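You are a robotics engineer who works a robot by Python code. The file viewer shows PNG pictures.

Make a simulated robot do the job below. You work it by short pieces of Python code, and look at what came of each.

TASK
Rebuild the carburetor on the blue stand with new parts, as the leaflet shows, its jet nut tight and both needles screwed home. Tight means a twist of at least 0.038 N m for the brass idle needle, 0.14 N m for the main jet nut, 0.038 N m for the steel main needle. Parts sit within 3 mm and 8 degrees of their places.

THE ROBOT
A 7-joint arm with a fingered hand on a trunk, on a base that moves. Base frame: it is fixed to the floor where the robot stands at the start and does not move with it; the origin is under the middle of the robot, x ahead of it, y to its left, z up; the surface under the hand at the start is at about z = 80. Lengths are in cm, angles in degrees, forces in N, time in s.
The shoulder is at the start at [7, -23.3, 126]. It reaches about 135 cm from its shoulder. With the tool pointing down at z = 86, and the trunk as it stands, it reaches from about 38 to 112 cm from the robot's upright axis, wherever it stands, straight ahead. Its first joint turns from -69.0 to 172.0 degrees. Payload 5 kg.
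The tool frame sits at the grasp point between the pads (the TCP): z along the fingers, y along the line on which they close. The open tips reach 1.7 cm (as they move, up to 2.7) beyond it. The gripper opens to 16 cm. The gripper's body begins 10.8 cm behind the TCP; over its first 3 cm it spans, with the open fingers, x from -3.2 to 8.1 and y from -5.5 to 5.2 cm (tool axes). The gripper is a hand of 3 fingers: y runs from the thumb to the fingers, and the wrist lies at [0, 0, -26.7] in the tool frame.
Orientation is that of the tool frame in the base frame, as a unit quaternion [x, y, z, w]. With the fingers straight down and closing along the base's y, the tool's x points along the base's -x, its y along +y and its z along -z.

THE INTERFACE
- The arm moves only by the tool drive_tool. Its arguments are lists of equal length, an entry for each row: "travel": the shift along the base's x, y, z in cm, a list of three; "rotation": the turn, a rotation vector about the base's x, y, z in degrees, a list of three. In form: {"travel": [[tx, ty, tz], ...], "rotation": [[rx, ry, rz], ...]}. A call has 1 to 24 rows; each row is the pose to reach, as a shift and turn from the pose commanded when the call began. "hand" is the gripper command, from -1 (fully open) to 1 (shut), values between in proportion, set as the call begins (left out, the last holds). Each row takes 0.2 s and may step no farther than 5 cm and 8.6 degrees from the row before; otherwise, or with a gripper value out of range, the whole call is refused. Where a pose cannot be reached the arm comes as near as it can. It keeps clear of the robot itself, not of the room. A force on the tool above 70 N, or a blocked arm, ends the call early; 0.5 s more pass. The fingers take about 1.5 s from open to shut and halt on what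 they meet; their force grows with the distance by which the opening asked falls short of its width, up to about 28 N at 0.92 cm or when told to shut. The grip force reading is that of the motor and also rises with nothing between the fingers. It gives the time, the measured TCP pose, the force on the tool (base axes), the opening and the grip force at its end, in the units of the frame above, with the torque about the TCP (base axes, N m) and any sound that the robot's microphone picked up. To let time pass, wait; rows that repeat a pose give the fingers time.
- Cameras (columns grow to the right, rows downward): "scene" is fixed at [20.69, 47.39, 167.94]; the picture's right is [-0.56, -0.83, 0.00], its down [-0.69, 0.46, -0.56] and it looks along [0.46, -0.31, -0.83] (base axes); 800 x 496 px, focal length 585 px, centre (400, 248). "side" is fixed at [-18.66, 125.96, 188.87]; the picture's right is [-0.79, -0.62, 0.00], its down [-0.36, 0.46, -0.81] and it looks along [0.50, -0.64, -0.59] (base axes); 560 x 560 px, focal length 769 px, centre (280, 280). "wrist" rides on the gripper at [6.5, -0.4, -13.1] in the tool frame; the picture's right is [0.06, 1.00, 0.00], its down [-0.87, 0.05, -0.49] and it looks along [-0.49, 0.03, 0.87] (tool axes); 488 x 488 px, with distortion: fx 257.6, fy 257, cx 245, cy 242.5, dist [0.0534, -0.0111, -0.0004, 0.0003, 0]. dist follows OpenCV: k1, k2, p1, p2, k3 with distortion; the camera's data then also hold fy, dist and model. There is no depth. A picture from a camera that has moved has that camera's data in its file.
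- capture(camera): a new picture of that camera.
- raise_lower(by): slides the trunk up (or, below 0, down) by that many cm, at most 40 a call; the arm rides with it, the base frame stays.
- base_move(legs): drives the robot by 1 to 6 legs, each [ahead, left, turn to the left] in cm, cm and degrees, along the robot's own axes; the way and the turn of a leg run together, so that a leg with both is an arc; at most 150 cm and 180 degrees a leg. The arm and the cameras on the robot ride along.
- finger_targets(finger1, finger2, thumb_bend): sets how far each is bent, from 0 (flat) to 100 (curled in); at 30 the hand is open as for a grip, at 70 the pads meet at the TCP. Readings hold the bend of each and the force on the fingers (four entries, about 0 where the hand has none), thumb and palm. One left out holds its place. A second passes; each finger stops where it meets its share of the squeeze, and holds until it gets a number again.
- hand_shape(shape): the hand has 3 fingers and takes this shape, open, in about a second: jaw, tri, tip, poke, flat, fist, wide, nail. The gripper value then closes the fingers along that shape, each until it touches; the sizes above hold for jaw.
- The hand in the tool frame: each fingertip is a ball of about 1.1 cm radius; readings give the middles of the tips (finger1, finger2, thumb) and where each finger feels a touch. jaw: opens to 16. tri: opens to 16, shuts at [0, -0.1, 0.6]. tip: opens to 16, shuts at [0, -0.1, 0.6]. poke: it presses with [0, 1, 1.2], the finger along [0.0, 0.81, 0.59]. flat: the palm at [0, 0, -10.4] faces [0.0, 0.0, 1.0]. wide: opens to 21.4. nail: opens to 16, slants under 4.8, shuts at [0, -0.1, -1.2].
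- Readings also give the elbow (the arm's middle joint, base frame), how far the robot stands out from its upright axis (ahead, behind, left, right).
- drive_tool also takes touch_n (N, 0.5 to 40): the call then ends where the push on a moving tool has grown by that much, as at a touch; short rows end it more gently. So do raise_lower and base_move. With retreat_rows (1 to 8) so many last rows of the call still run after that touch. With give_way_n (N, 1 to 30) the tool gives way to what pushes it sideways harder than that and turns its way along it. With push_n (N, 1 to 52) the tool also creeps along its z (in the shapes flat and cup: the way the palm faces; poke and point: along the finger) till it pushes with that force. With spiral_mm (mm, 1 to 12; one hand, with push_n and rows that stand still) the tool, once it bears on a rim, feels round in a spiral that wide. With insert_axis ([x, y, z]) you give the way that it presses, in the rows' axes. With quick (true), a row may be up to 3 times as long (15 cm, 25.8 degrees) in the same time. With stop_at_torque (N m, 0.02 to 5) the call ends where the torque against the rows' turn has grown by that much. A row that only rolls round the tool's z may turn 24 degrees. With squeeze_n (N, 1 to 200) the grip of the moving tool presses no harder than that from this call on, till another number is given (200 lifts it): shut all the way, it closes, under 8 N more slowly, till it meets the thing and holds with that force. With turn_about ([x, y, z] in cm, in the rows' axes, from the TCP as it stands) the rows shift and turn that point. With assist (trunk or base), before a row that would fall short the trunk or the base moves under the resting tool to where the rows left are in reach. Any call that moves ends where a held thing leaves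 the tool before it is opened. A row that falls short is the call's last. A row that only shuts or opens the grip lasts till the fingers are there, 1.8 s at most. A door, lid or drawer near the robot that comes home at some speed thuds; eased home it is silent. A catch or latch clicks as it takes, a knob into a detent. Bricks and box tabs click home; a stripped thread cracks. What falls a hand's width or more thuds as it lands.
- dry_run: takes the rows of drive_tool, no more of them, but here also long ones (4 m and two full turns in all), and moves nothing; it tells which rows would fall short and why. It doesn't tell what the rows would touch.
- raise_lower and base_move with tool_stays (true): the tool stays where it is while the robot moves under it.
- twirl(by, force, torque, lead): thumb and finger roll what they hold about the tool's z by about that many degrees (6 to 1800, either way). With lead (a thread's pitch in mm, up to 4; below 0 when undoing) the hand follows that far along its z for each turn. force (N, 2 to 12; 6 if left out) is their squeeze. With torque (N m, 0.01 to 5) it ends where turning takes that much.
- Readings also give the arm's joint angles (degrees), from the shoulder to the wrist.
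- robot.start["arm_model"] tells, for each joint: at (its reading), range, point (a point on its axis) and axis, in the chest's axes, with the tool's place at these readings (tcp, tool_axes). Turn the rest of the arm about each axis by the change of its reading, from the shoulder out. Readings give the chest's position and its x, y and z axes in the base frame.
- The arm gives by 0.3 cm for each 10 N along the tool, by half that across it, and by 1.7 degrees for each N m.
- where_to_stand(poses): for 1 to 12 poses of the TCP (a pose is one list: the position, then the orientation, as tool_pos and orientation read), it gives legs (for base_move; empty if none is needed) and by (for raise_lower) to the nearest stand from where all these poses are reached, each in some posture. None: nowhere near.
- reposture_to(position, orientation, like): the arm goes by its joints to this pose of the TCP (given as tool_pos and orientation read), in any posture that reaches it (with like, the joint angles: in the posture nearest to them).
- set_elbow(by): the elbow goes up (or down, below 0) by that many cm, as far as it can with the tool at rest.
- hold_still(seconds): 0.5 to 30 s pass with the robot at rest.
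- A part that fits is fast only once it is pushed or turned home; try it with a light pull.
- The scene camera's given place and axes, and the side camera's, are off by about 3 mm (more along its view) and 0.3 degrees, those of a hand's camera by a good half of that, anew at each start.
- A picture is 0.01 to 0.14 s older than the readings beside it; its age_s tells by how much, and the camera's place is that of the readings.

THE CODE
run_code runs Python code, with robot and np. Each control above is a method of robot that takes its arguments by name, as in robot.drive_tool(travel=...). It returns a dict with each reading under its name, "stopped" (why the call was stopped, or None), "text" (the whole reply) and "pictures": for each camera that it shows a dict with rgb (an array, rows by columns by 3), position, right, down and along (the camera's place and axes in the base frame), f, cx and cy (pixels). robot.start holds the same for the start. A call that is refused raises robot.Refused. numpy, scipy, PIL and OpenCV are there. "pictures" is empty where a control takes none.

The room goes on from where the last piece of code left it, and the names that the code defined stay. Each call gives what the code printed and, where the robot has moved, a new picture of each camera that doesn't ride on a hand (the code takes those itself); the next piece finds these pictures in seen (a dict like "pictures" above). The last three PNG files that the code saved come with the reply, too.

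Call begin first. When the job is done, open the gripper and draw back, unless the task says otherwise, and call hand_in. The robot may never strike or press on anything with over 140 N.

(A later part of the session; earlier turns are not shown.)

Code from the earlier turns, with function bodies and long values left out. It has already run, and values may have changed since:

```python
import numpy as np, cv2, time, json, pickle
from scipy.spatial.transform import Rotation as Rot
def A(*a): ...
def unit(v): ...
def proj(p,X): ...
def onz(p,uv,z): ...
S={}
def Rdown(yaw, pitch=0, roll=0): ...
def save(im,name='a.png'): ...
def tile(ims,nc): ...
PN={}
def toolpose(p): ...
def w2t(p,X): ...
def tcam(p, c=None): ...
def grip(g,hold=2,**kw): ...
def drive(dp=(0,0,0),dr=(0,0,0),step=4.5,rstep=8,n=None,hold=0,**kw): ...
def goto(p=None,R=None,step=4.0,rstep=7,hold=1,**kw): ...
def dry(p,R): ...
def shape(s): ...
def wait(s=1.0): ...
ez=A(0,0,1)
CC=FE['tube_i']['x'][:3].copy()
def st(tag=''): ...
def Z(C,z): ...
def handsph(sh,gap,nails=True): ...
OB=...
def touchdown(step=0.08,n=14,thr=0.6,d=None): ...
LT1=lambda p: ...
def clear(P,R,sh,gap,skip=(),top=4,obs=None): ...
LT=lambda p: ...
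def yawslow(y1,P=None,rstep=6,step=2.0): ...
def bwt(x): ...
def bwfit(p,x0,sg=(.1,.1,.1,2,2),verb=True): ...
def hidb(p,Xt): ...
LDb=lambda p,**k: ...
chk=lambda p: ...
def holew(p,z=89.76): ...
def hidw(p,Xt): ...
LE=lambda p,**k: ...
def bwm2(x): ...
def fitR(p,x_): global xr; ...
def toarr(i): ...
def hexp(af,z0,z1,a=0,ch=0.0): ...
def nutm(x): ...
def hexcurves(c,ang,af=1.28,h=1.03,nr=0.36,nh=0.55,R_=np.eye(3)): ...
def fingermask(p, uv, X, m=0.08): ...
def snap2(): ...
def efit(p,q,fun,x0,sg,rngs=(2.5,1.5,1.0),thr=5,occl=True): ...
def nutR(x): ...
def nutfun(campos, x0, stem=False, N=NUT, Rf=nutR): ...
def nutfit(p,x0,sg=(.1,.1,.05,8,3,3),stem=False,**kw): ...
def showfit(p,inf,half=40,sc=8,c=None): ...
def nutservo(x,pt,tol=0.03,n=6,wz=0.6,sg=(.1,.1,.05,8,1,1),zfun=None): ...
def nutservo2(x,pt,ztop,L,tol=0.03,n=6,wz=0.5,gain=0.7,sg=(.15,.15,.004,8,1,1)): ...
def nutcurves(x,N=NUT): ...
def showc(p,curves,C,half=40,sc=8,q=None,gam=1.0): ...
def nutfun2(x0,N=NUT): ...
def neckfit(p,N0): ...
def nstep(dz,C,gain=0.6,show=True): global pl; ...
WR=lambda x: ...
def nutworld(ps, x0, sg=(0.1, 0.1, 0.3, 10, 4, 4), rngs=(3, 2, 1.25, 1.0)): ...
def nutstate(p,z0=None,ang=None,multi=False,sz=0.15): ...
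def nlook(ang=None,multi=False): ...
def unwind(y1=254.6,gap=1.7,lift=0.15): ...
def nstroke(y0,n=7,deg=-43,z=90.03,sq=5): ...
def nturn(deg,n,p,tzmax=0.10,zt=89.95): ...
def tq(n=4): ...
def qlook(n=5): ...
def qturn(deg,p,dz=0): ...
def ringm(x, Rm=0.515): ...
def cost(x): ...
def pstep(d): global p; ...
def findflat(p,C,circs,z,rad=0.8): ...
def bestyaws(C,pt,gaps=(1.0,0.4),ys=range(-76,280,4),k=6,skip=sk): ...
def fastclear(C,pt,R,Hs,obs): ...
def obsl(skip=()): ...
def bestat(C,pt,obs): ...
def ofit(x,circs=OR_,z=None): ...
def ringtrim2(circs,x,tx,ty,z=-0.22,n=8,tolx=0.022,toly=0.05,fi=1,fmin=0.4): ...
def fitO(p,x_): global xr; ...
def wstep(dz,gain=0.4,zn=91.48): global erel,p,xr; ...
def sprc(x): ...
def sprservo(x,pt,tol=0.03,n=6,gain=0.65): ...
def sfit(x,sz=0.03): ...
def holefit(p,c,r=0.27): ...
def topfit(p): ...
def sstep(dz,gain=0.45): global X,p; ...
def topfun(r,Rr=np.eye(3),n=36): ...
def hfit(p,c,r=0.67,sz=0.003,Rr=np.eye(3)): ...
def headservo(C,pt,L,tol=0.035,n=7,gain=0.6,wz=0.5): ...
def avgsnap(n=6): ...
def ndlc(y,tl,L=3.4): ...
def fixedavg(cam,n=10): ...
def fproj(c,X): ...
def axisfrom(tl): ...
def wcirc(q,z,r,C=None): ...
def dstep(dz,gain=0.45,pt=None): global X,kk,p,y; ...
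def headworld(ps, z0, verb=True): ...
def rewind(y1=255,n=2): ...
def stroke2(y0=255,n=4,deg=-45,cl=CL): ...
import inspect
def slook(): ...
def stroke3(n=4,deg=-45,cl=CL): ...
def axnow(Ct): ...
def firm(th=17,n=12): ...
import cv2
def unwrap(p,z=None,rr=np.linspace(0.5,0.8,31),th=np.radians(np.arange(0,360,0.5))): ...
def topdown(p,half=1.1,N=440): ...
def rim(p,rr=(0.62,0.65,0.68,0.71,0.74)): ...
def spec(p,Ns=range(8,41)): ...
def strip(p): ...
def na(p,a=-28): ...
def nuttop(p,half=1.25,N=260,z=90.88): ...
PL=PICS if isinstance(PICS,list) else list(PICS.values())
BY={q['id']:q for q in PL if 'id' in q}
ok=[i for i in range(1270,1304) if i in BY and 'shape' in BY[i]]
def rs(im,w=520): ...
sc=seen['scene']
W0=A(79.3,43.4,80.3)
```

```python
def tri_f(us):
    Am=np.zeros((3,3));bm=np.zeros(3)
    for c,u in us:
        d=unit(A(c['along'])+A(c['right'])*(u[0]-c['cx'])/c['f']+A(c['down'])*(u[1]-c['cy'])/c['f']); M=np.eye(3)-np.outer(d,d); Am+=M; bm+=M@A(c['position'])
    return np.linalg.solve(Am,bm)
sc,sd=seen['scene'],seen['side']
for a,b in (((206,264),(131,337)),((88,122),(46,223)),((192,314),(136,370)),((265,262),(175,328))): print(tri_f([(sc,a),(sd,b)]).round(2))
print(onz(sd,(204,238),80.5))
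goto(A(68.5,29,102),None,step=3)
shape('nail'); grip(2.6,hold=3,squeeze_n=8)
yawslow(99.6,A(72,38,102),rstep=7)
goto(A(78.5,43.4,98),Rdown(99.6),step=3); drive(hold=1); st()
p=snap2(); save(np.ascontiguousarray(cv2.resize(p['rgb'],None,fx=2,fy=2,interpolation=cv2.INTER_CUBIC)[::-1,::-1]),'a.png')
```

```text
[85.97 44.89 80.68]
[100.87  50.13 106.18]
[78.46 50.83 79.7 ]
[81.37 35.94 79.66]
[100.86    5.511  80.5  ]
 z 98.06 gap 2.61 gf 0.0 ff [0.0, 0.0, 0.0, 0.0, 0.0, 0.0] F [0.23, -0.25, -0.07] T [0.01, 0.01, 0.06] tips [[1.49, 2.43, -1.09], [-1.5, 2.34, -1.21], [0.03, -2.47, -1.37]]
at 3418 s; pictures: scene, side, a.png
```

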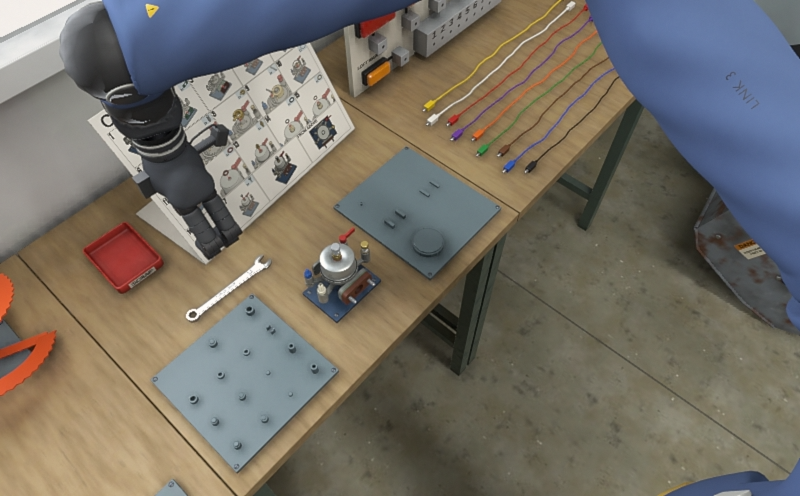

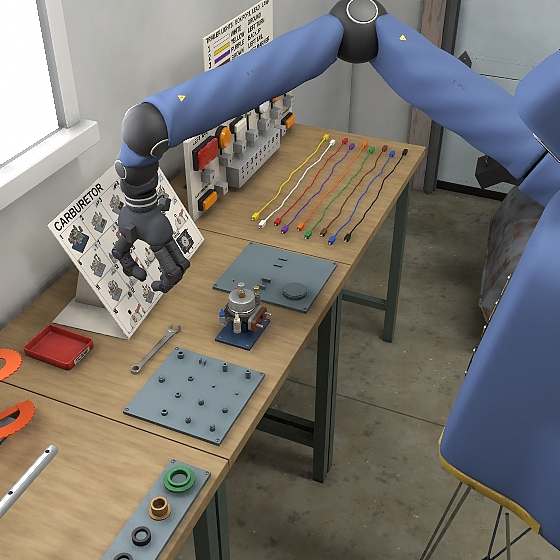

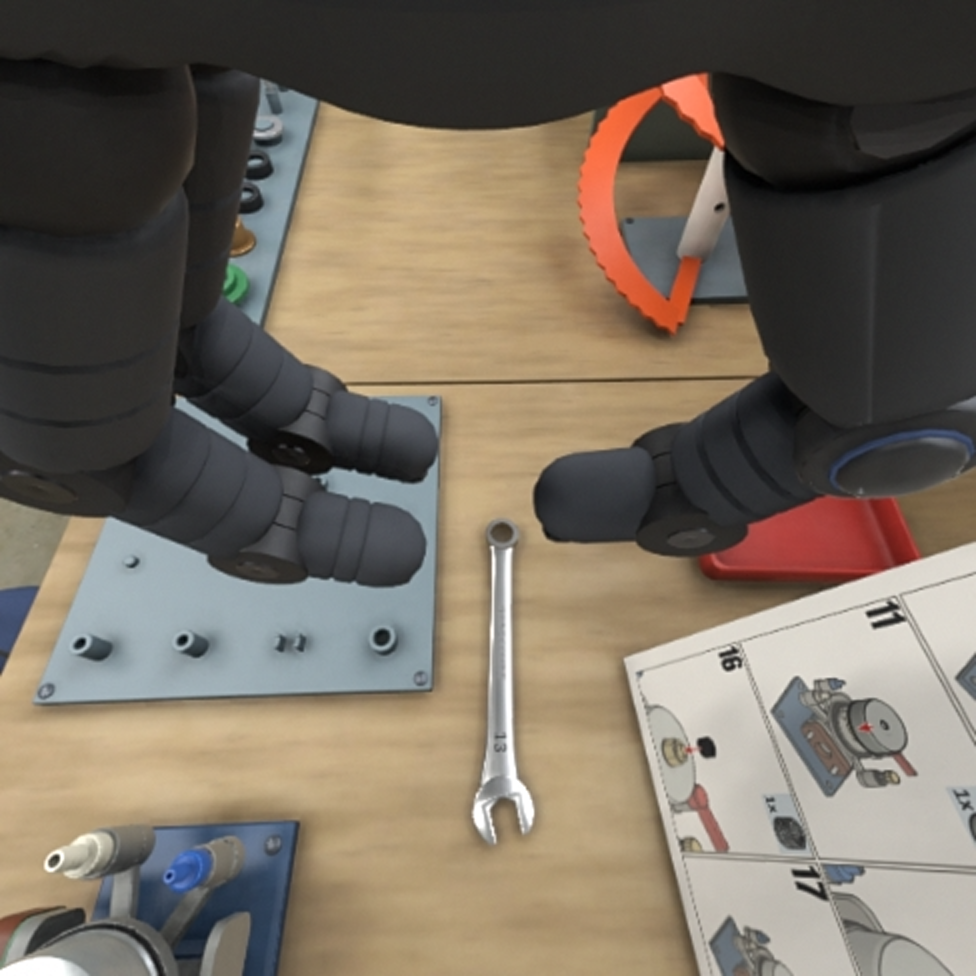

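```python
p98=p
H=handsph('nail',2.6); print(type(H),len(H)); 
try:
    Hc=np.array(H[0]); Hr=np.array(H[1]); print(Hc.shape,Hr.shape)
except Exception as e: print(e,H[:3])
LB0=A(85.97,44.89,80.5); LT0=A(100.87,50.13,106.18); LB1=A(onz(sc,(355,127),80.5)); print(LB1)
nL=unit(np.cross(LB1-LB0,LT0-LB0)); nL*=np.sign(-nL[0]); print(nL)
def leafclr(P,R,gap=2.6):
    H=handsph('nail',gap); X=P+np.array(H[0])@R.T; return float(((X-LB0)@nL-np.array(H[1])).min())
try: print([round(leafclr(A(79.5,43,z),Rdown(99.6)),2) for z in (98,90,85,80.5)])
except Exception as e: print(e)
for u in ((502,531),(503,800),(503,660)):
    uv=A(487.5-u[0]/2,487.5-u[1]/2); print(np.round(onz(p,uv,80.6),2))
```

```text
<class 'numpy.ndarray'> 78
(5,) (5,)
[100.282   5.19   80.5  ]
[-0.801 -0.289  0.524]
matmul: Input operand 1 has a mismatch in its core dimension 0, with gufunc signature (n?,k),(k,m?)->(n?,m?) (size 3 is different from 5)
[77.63 51.12 80.6 ]
[80.85 36.77 80.6 ]
[79.42 43.28 80.6 ]
at 3418 s; pictures: none, as the robot has not moved
```

```python
print(H[:3],H[-3:])
def leafclr(P,R,gap=2.6):
    H=handsph('nail',gap); X=P+H[:,:3]@R.T
    s,t=np.meshgrid(np.linspace(0,0.4,40),np.linspace(0,1,60)); Q=LB0+s.reshape(-1,1)*(LB1-LB0)+t.reshape(-1,1)*(LT0-LB0)
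    return float((np.linalg.norm(X[:,None]-Q[None],axis=2).min(1)-H[:,3]).min())
print([round(leafclr(A(79.5,43,z),Rdown(102.6)),2) for z in (98,90,85,80.5)])
goto(A(79.4,43.2,86.5),Rdown(102.6),step=2.5); drive(hold=1); st()
p86=snap2(); print(LT(p86) if False else '')
save(np.ascontiguousarray(cv2.resize(p86['rgb'],None,fx=3,fy=3,interpolation=cv2.INTER_CUBIC)[::-1,::-1]),'a.png')
```

```text
[[ 1.5    2.345 -1.18   1.03   0.   ]
 [ 1.5    2.742 -1.318  1.03   0.   ]
 [ 1.5    3.138 -1.457  1.03   0.   ]] [[ 0.28  -2.265 -0.362  0.08   2.   ]
 [ 0.56  -1.863 -0.242  0.08   2.   ]
 [ 0.56  -2.265 -0.362  0.08   2.   ]]
[10.51, 6.32, 3.7, 1.35]
 z 86.46 gap 2.61 gf 0.1 ff [0.0, 0.0, 0.0, 0.0, 0.1, 0.0] F [-0.35, -0.14, 0.05] T [0.0, -0.01, 0.02] tips [[1.49, 2.43, -1.09], [-1.5, 2.34, -1.21], [0.03, -2.47, -1.37]]
at 3420 s; pictures: scene, side, a.png
```

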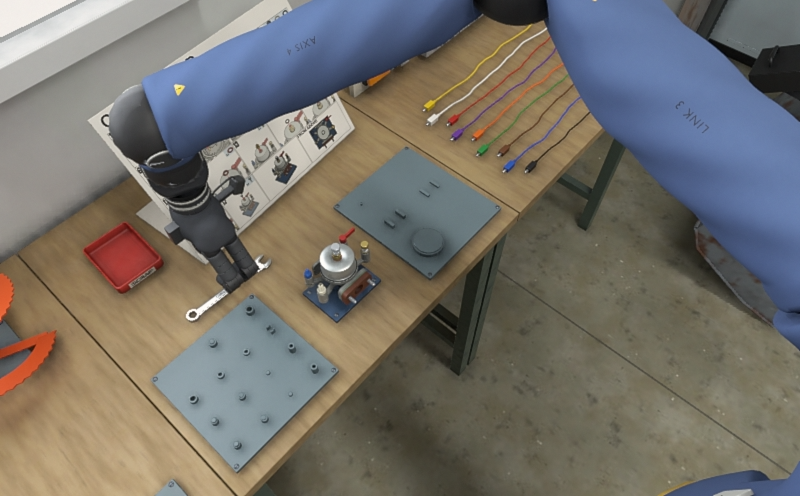

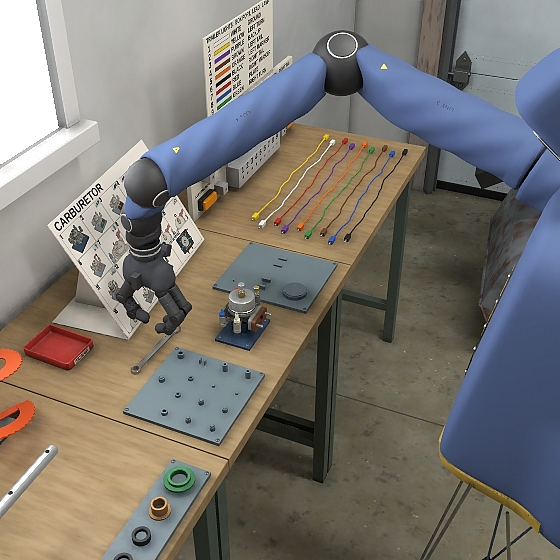

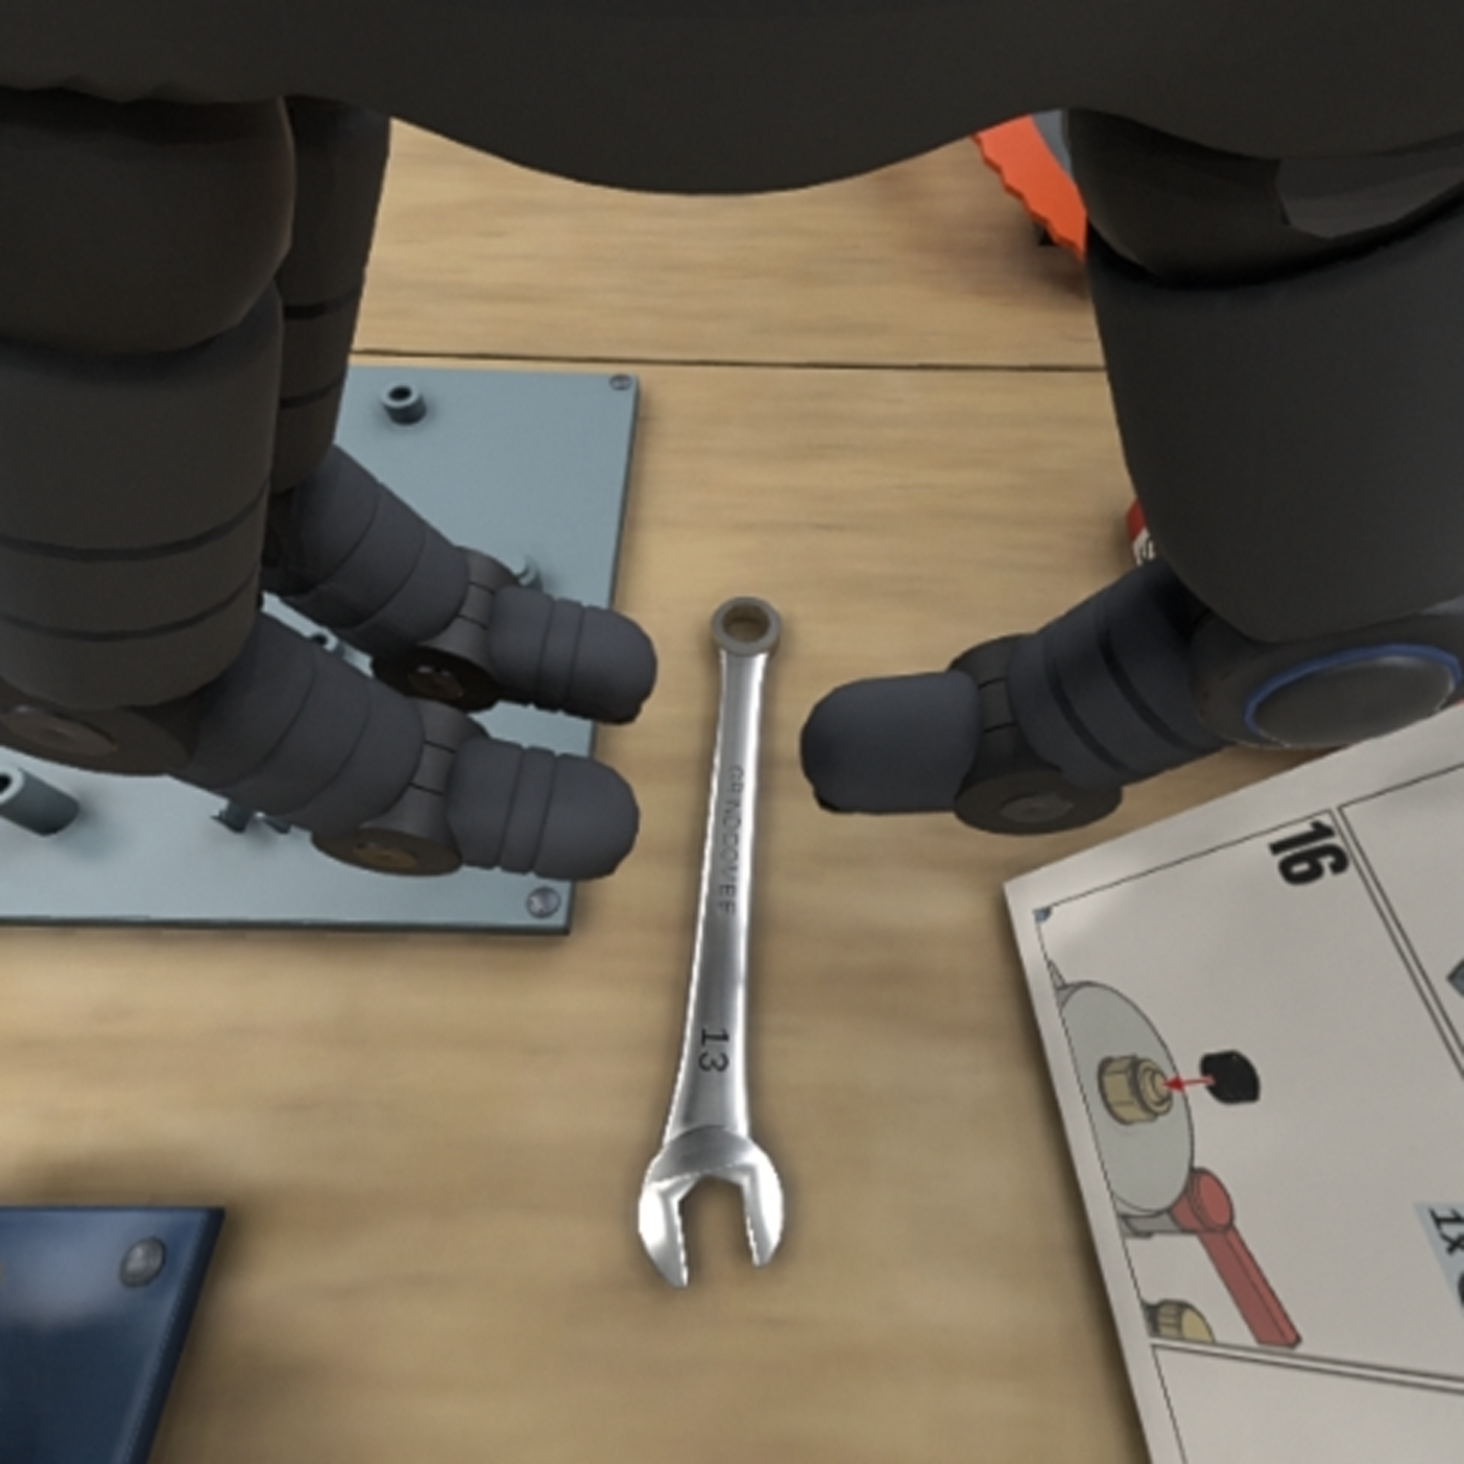

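```python
def trect(p,zt,x0,x1,y0,y1,sc=60,grid=1.0,marks=()):
    # view in the tool frame on the plane z=zt: tool x to the right, tool y downward
    xs=np.arange(x0,x1,1/sc); ys=np.arange(y0,y1,1/sc); X,Y=np.meshgrid(xs,ys)
    zz=zt(X,Y) if callable(zt) else zt+0*X
    u=proj(tcam(p),np.c_[X.ravel(),Y.ravel(),zz.ravel()]).reshape(*X.shape,2).astype(np.float32)
    im=np.ascontiguousarray(cv2.remap(np.clip(p['rgb'],0,255).astype(np.uint8),u[...,0],u[...,1],cv2.INTER_CUBIC))
    if grid:
        for x in np.arange(np.ceil(x0/grid)*grid,x1,grid):
            for y in np.arange(np.ceil(y0/grid)*grid,y1,grid): cv2.circle(im,(int(round((x-x0)*sc)),int(round((y-y0)*sc))),1,(255,0,0) if abs(x)>1e-6 and abs(y)>1e-6 else (0,255,255),-1)
    for M,col in marks:
        for m_ in M: cv2.circle(im,(int(round((m_[0]-x0)*sc)),int(round((m_[1]-y0)*sc))),1,col,-1)
    return im
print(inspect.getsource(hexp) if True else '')
k=LT1(p86) if False else None
zt=86.46-80.75
save(tile([trect(p86,zt,-10,10,-3,3,80)],1),'a.png')
save(trect(p86,zt,4,10,-2.5,2.5,200,0.5),'b.png')
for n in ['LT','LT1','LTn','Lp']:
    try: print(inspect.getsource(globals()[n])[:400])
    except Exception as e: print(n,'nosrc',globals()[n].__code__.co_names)
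```

```text
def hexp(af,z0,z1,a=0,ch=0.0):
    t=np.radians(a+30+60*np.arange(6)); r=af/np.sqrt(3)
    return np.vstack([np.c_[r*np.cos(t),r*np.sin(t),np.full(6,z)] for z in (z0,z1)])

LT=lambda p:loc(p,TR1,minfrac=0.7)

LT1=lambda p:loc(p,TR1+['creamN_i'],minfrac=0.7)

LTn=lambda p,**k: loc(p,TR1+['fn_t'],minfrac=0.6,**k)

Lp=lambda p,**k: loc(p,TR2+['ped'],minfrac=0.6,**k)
at 3420 s; pictures: a.png, b.png
```

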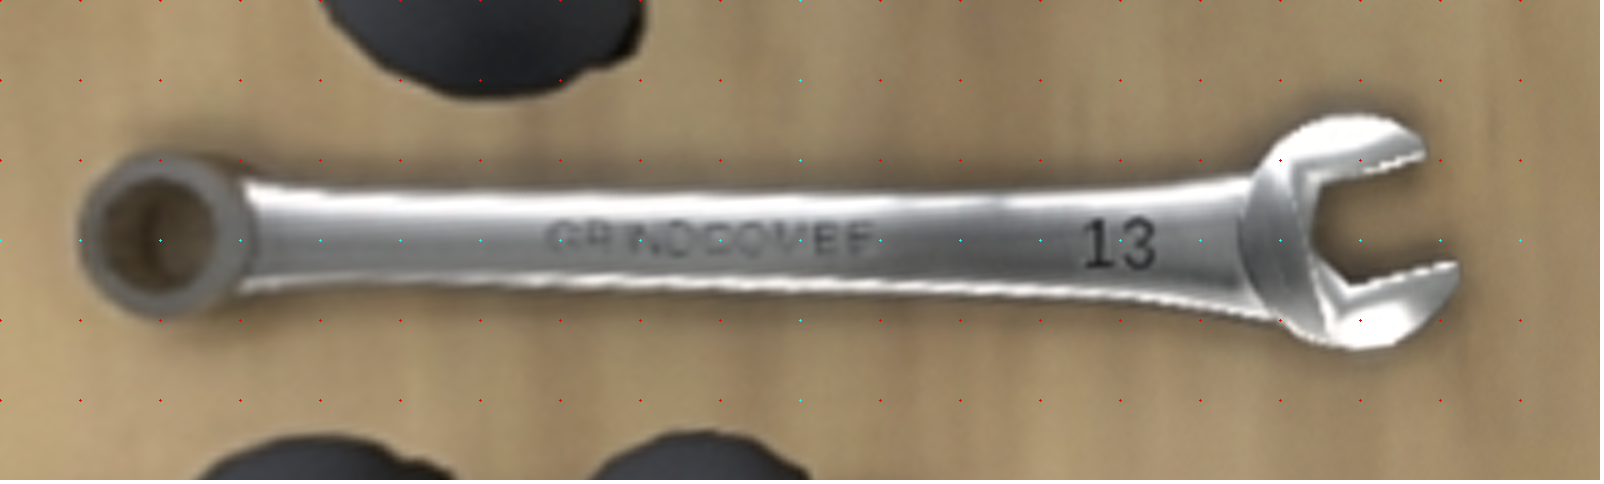

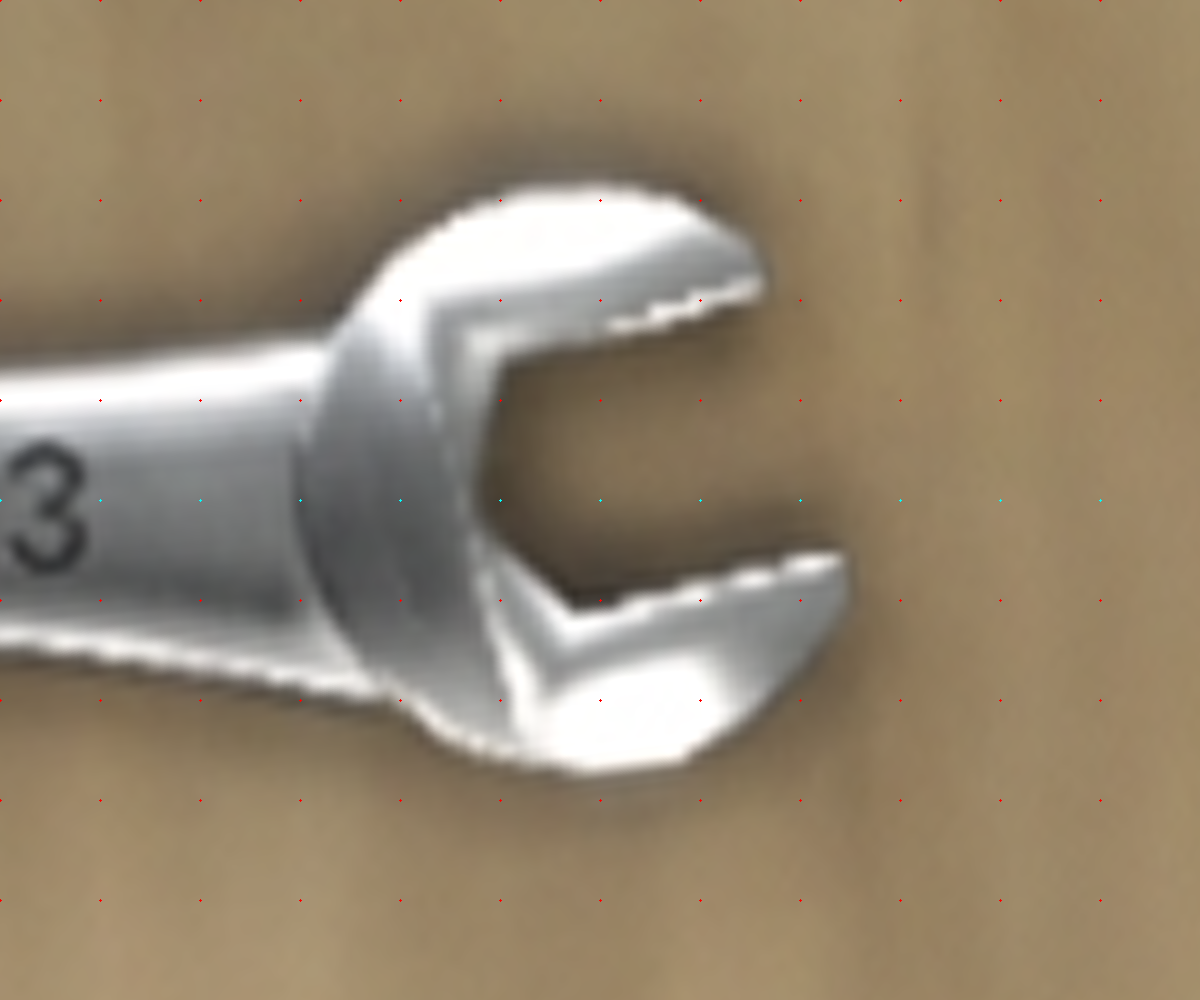

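```python
print([o for o in OB if o[0] in('tray1','bench')] if not isinstance(OB,dict) else (OB['tray1'],OB['bench']))
grip(2.0,hold=3)
goto(A(79.4,43.2,82.2),Rdown(101.6),step=1.5); drive(hold=2); st()
p=snap2(); k=LT(p); P,R=toolpose(p); print(k,P.round(2),(R@ez).round(3))
for z in (80.4,80.25,80.1): print(z,clear(Z(P,z),R,'nail',2.0,top=3),leafclr(Z(P,z),R,2.0))
p82=p
save(trect(p,P[2]-80.75,-10,10,-3,5,80),'a.png')
```

```text
(('box', array([63.533, 48.3  , 80.435]), 14.63, (10.75, 10.55, 0.4350000000000023)), ('box', array([91.253, 33.367, 75.135]), 14.63, (36.7, 60.0, 5.134999999999998)))
 z 82.21 gap 2.0 gf 0.1 ff [0.0, 0.0, 0.1, 0.0, 0.1, 0.1] F [0.42, -0.36, 0.13] T [-0.02, 0.01, 0.0] tips [[1.57, 2.11, -1.1], [-1.46, 2.12, -1.18], [-0.05, -2.26, -1.33]]  
1 [79.42 43.24 82.11] [ 0.001  0.002 -1.   ]
80.4 [(0.04, 'tray1', 0), (0.26, 'bench', 0), (4.73, 'cradle', 1)] 1.5174727642983825
80.25 [(-0.09, 'tray1', 0), (0.11, 'bench', 0), (4.65, 'cradle', 1)] 1.4471260919058078
80.1 [(-0.22, 'tray1', 0), (-0.04, 'bench', 0), (4.57, 'cradle', 1)] 1.3618273039907391
at 3424 s; pictures: scene, side, a.png
```

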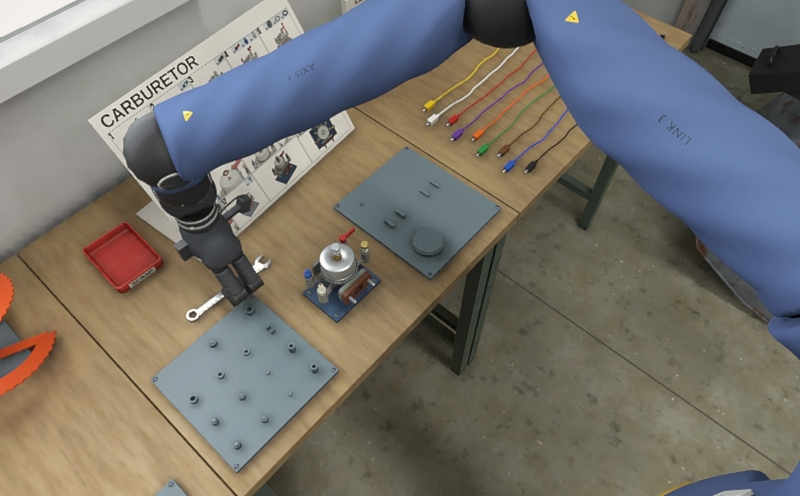

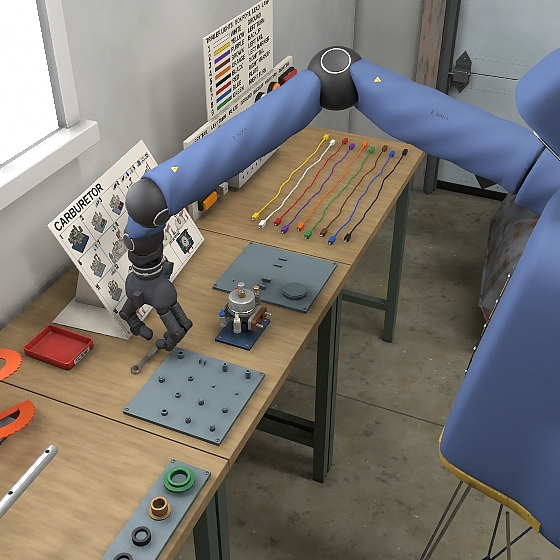

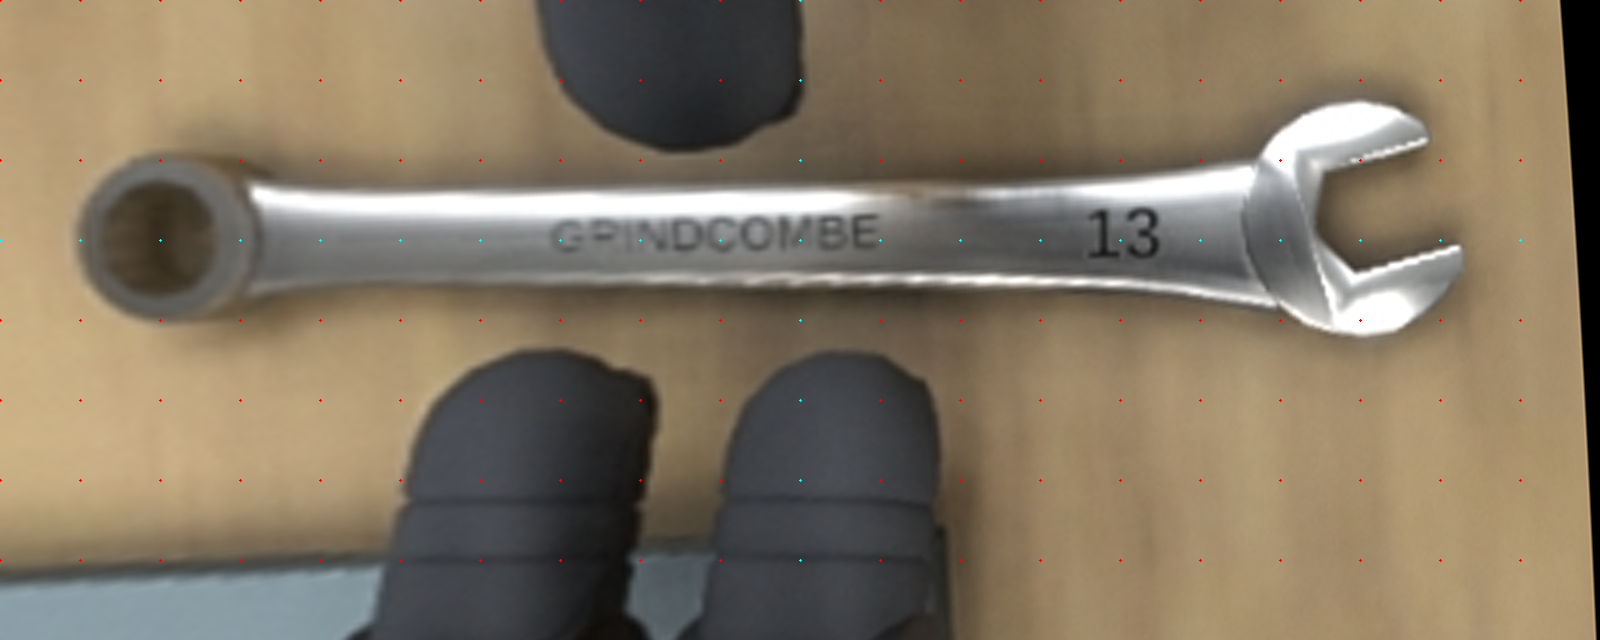

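```python
grip(1.65,hold=3)
drive(S['cR']@A(0.15,0.0,1.3),step=0.6,hold=1); st()
p=snap2(); a=trect(p,S['r']['tool_pos'][2]-0.1-80.75,-4,4,-2.5,2.5,80)
print(touchdown(0.08,14,0.5)); st()
p=snap2(); b=trect(p,-0.55,-4,4,-2.5,2.5,80)
save(tile([a,b],2),'a.png')
```

```text
z 80.83 gap 1.53 gf 0.1 ff [0.0, 0.0, 0.0, 0.0, 0.0, 0.0] F [0.3, 0.1, 1.0] T [-0.02, 0.0, 0.03] tips [[1.44, 1.93, -1.13], [-1.49, 1.75, -1.2], [-0.05, -1.97, -1.35]]  
True
 z 80.21 gap 1.53 gf 0.0 ff [1.7, 0.0, 0.0, 0.0, 0.0, 0.0] F [0.3, 0.3, 1.7] T [-0.02, 0.1, 0.0] tips [[1.44, 1.93, -1.13], [-1.49, 1.75, -1.2], [-0.05, -1.97, -1.35]]  {'touch': [[1.41, 3.64, -0.71], None, None]}
at 3431 s; pictures: scene, side, a.png
```

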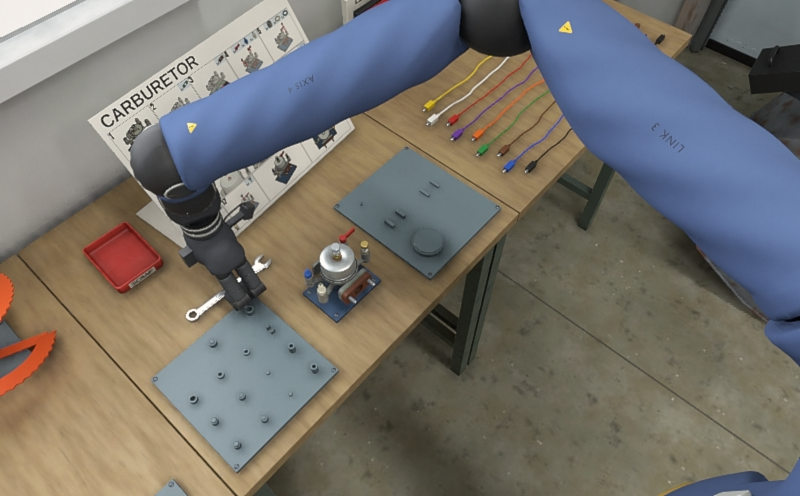

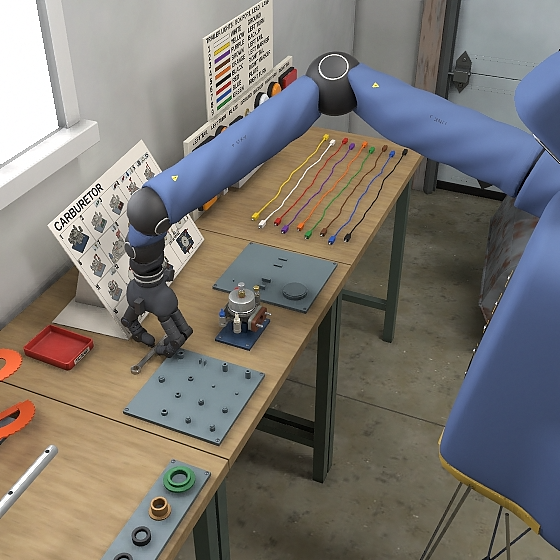

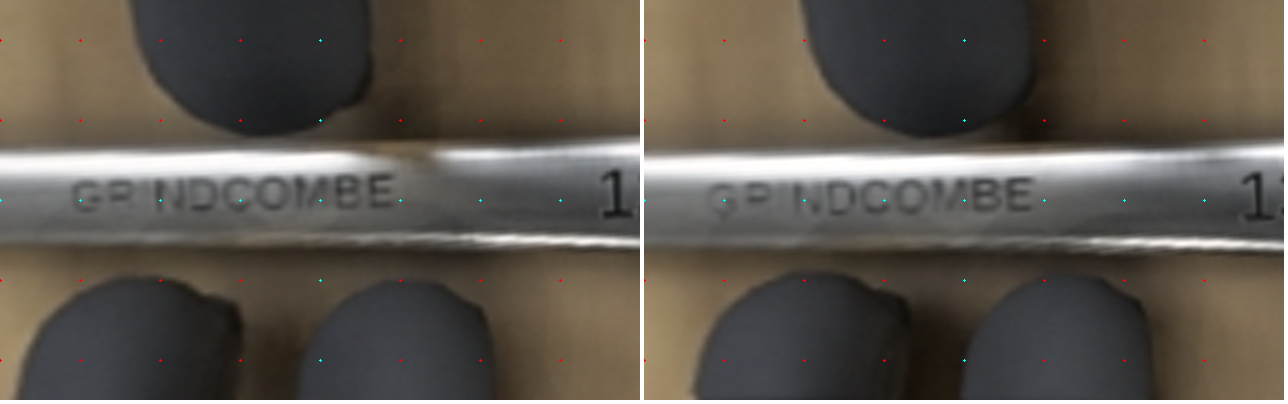

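```python
WHOME=dict(cp=S['cp'].copy(),cR=S['cR'].copy(),P=A(S['r']['tool_pos']),pic=p)
drive(hand=1,hold=5,squeeze_n=7); st()
drive(hand=1,hold=4,squeeze_n=14); st()
p0=snap2()
drive((0,0,0.8),step=0.2,hold=3); st()
p1=snap2(); wait(8); st(); p2=snap2()
save(tile([trect(q,-0.55,-10,10,-2.2,2.2,75) for q in (p0,p1,p2)],1),'a.png')
```

```text
z 80.22 gap 0.5 gf 6.3 ff [3.4, 4.1, 0.0, 0.0, 6.1, 0.0] F [-0.09, 0.06, 2.19] T [0.0, 0.06, 0.01] tips [[1.54, 1.28, -1.16], [-1.52, 1.3, -1.1], [0.06, -1.61, -1.33]]  {'touch': [[2.08, 0.56, -0.15], [-1.21, 0.61, -0.23], [0.57, -0.78, -0.22]]}
 z 80.23 gap 0.45 gf 14.3 ff [6.7, 7.0, 0.0, 0.1, 12.3, 0.0] F [0.25, 0.0, 2.32] T [-0.04, 0.07, -0.03] tips [[1.54, 1.28, -1.16], [-1.52, 1.3, -1.1], [0.06, -1.61, -1.33]]  {'touch': [[2.09, 0.66, -0.19], [-1.25, 0.6, -0.22], [0.47, -0.77, -0.13]]}
 z 80.94 gap 0.4 gf 14.2 ff [5.7, 5.6, 0.0, 0.0, 11.4, 0.1] F [-0.17, 0.14, -0.73] T [-0.01, 0.01, 0.0] tips [[1.54, 1.28, -1.16], [-1.52, 1.3, -1.1], [0.02, -1.61, -1.27]]  {'touch': [[2.1, 0.59, -0.24], [-1.22, 0.67, -0.22], [0.48, -0.8, -0.17]]}
 z 80.93 gap 0.4 gf 14.1 ff [6.5, 5.7, 0.0, 0.0, 12.3, 0.0] F [-0.08, -0.01, -0.73] T [0.01, 0.0, -0.03] tips [[1.54, 1.28, -1.16], [-1.52, 1.3, -1.1], [0.01, -1.53, -1.17]]  {'touch': [[2.13, 0.58, -0.23], [-1.25, 0.57, -0.04], [0.56, -0.84, -0.02]]}
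at 3443 s; pictures: scene, side, a.png
```

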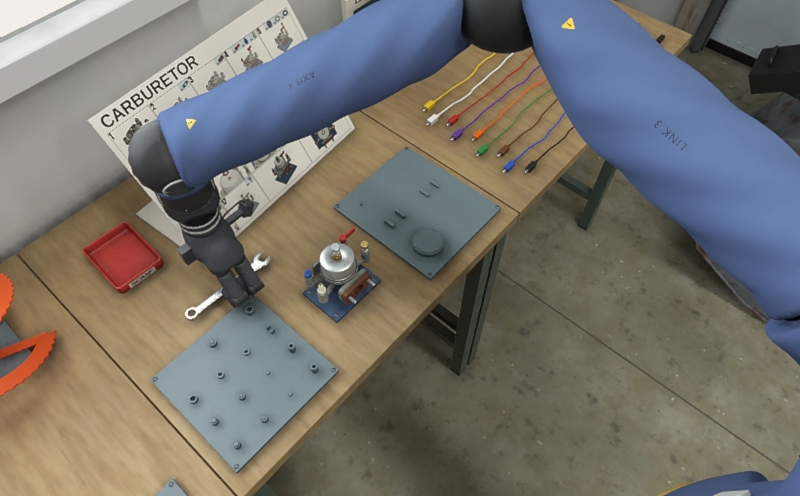

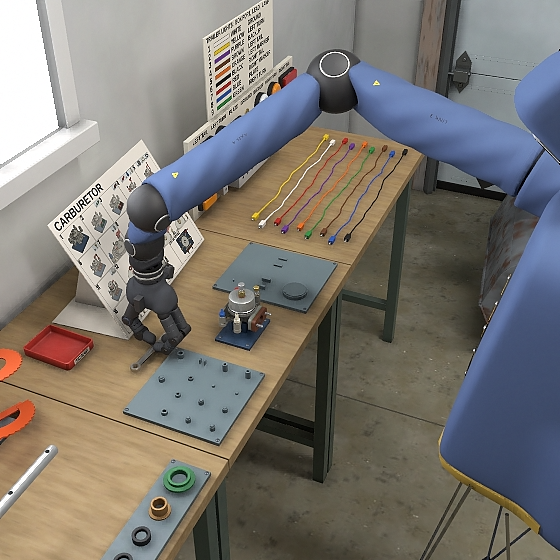

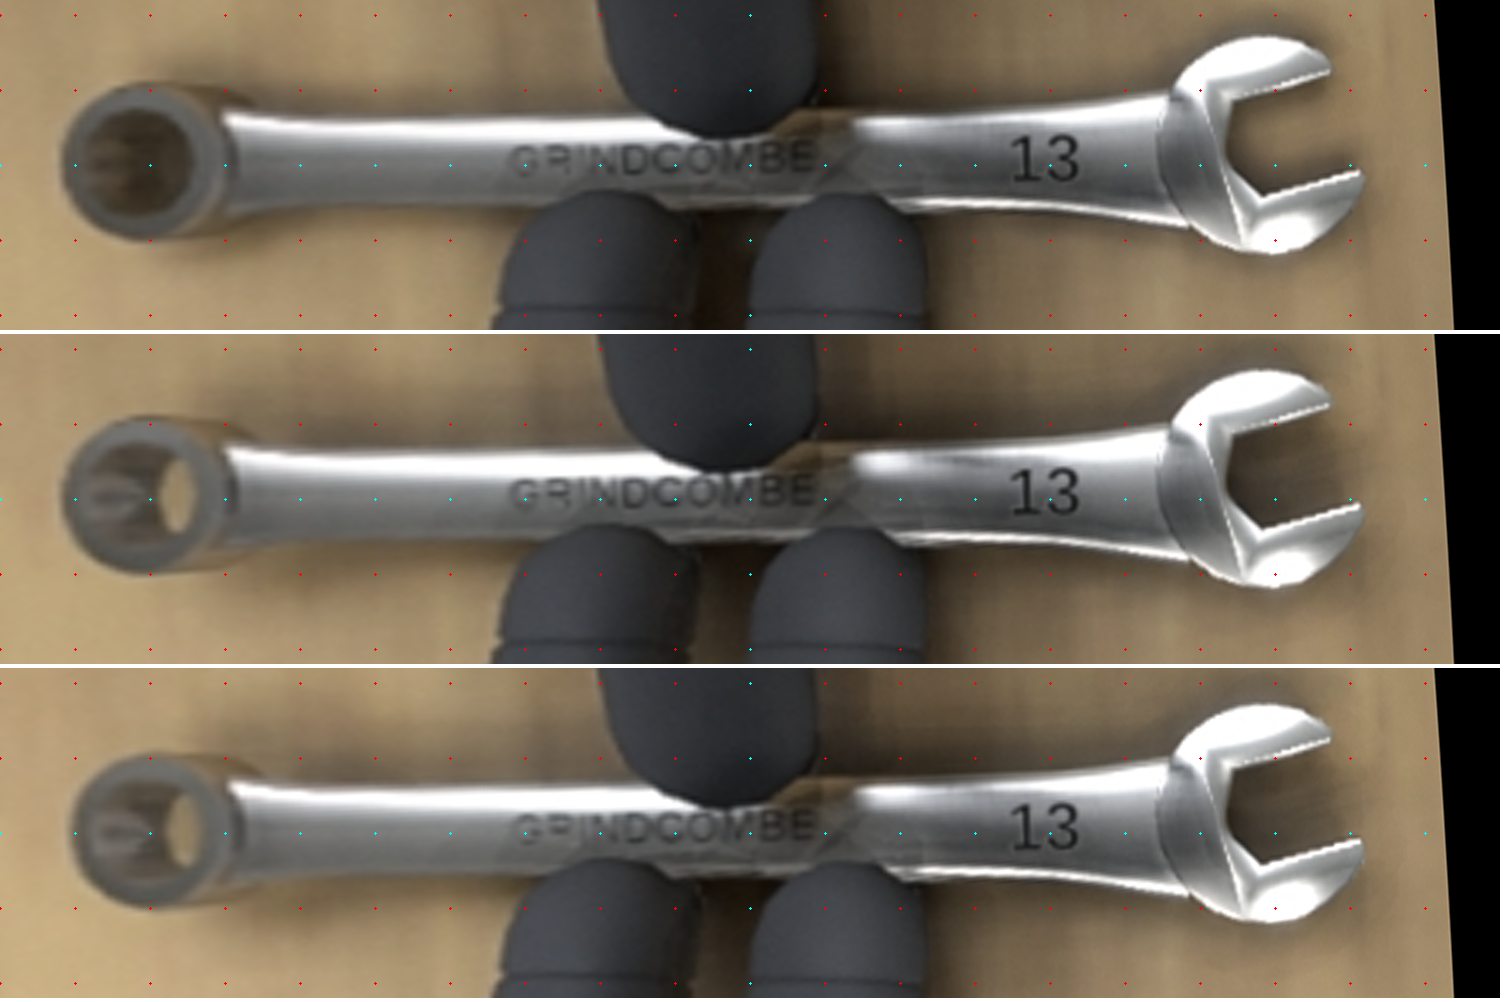

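```python
qs=[p2]
for i in range(3):
    wait(8); st(); qs.append(snap2())
save(tile([trect(q,-0.55,-10,10,-2.0,2.0,75) for q in qs],1),'a.png')
```

```text
z 80.93 gap 0.41 gf 13.4 ff [6.0, 6.3, 0.0, 0.1, 12.3, 0.0] F [0.06, 0.14, -0.73] T [0.0, -0.02, -0.03] tips [[1.53, 1.37, -1.05], [-1.52, 1.3, -1.1], [-0.08, -1.47, -1.38]]  {'touch': [[2.11, 0.69, -0.2], [-1.21, 0.61, -0.12], [0.48, -0.69, -0.21]]}
 z 80.93 gap 0.42 gf 14.1 ff [6.1, 6.7, 0.0, 0.0, 12.7, 0.0] F [0.02, 0.08, -0.66] T [-0.03, 0.0, 0.02] tips [[1.54, 1.4, -1.11], [-1.52, 1.3, -1.1], [-0.08, -1.47, -1.38]]  {'touch': [[2.16, 0.55, -0.16], [-1.15, 0.62, -0.18], [0.48, -0.83, -0.05]]}
 z 80.93 gap 0.37 gf 14.1 ff [6.3, 5.8, 0.1, 0.1, 12.1, 0.0] F [0.04, -0.01, -0.82] T [0.01, -0.02, 0.02] tips [[1.54, 1.4, -1.11], [-1.52, 1.3, -1.1], [-0.03, -1.48, -1.19]]  {'touch': [[2.13, 0.64, -0.09], [-1.26, 0.63, -0.19], [0.53, -0.73, -0.12]]}
at 3467 s; pictures: scene, side, a.png
```

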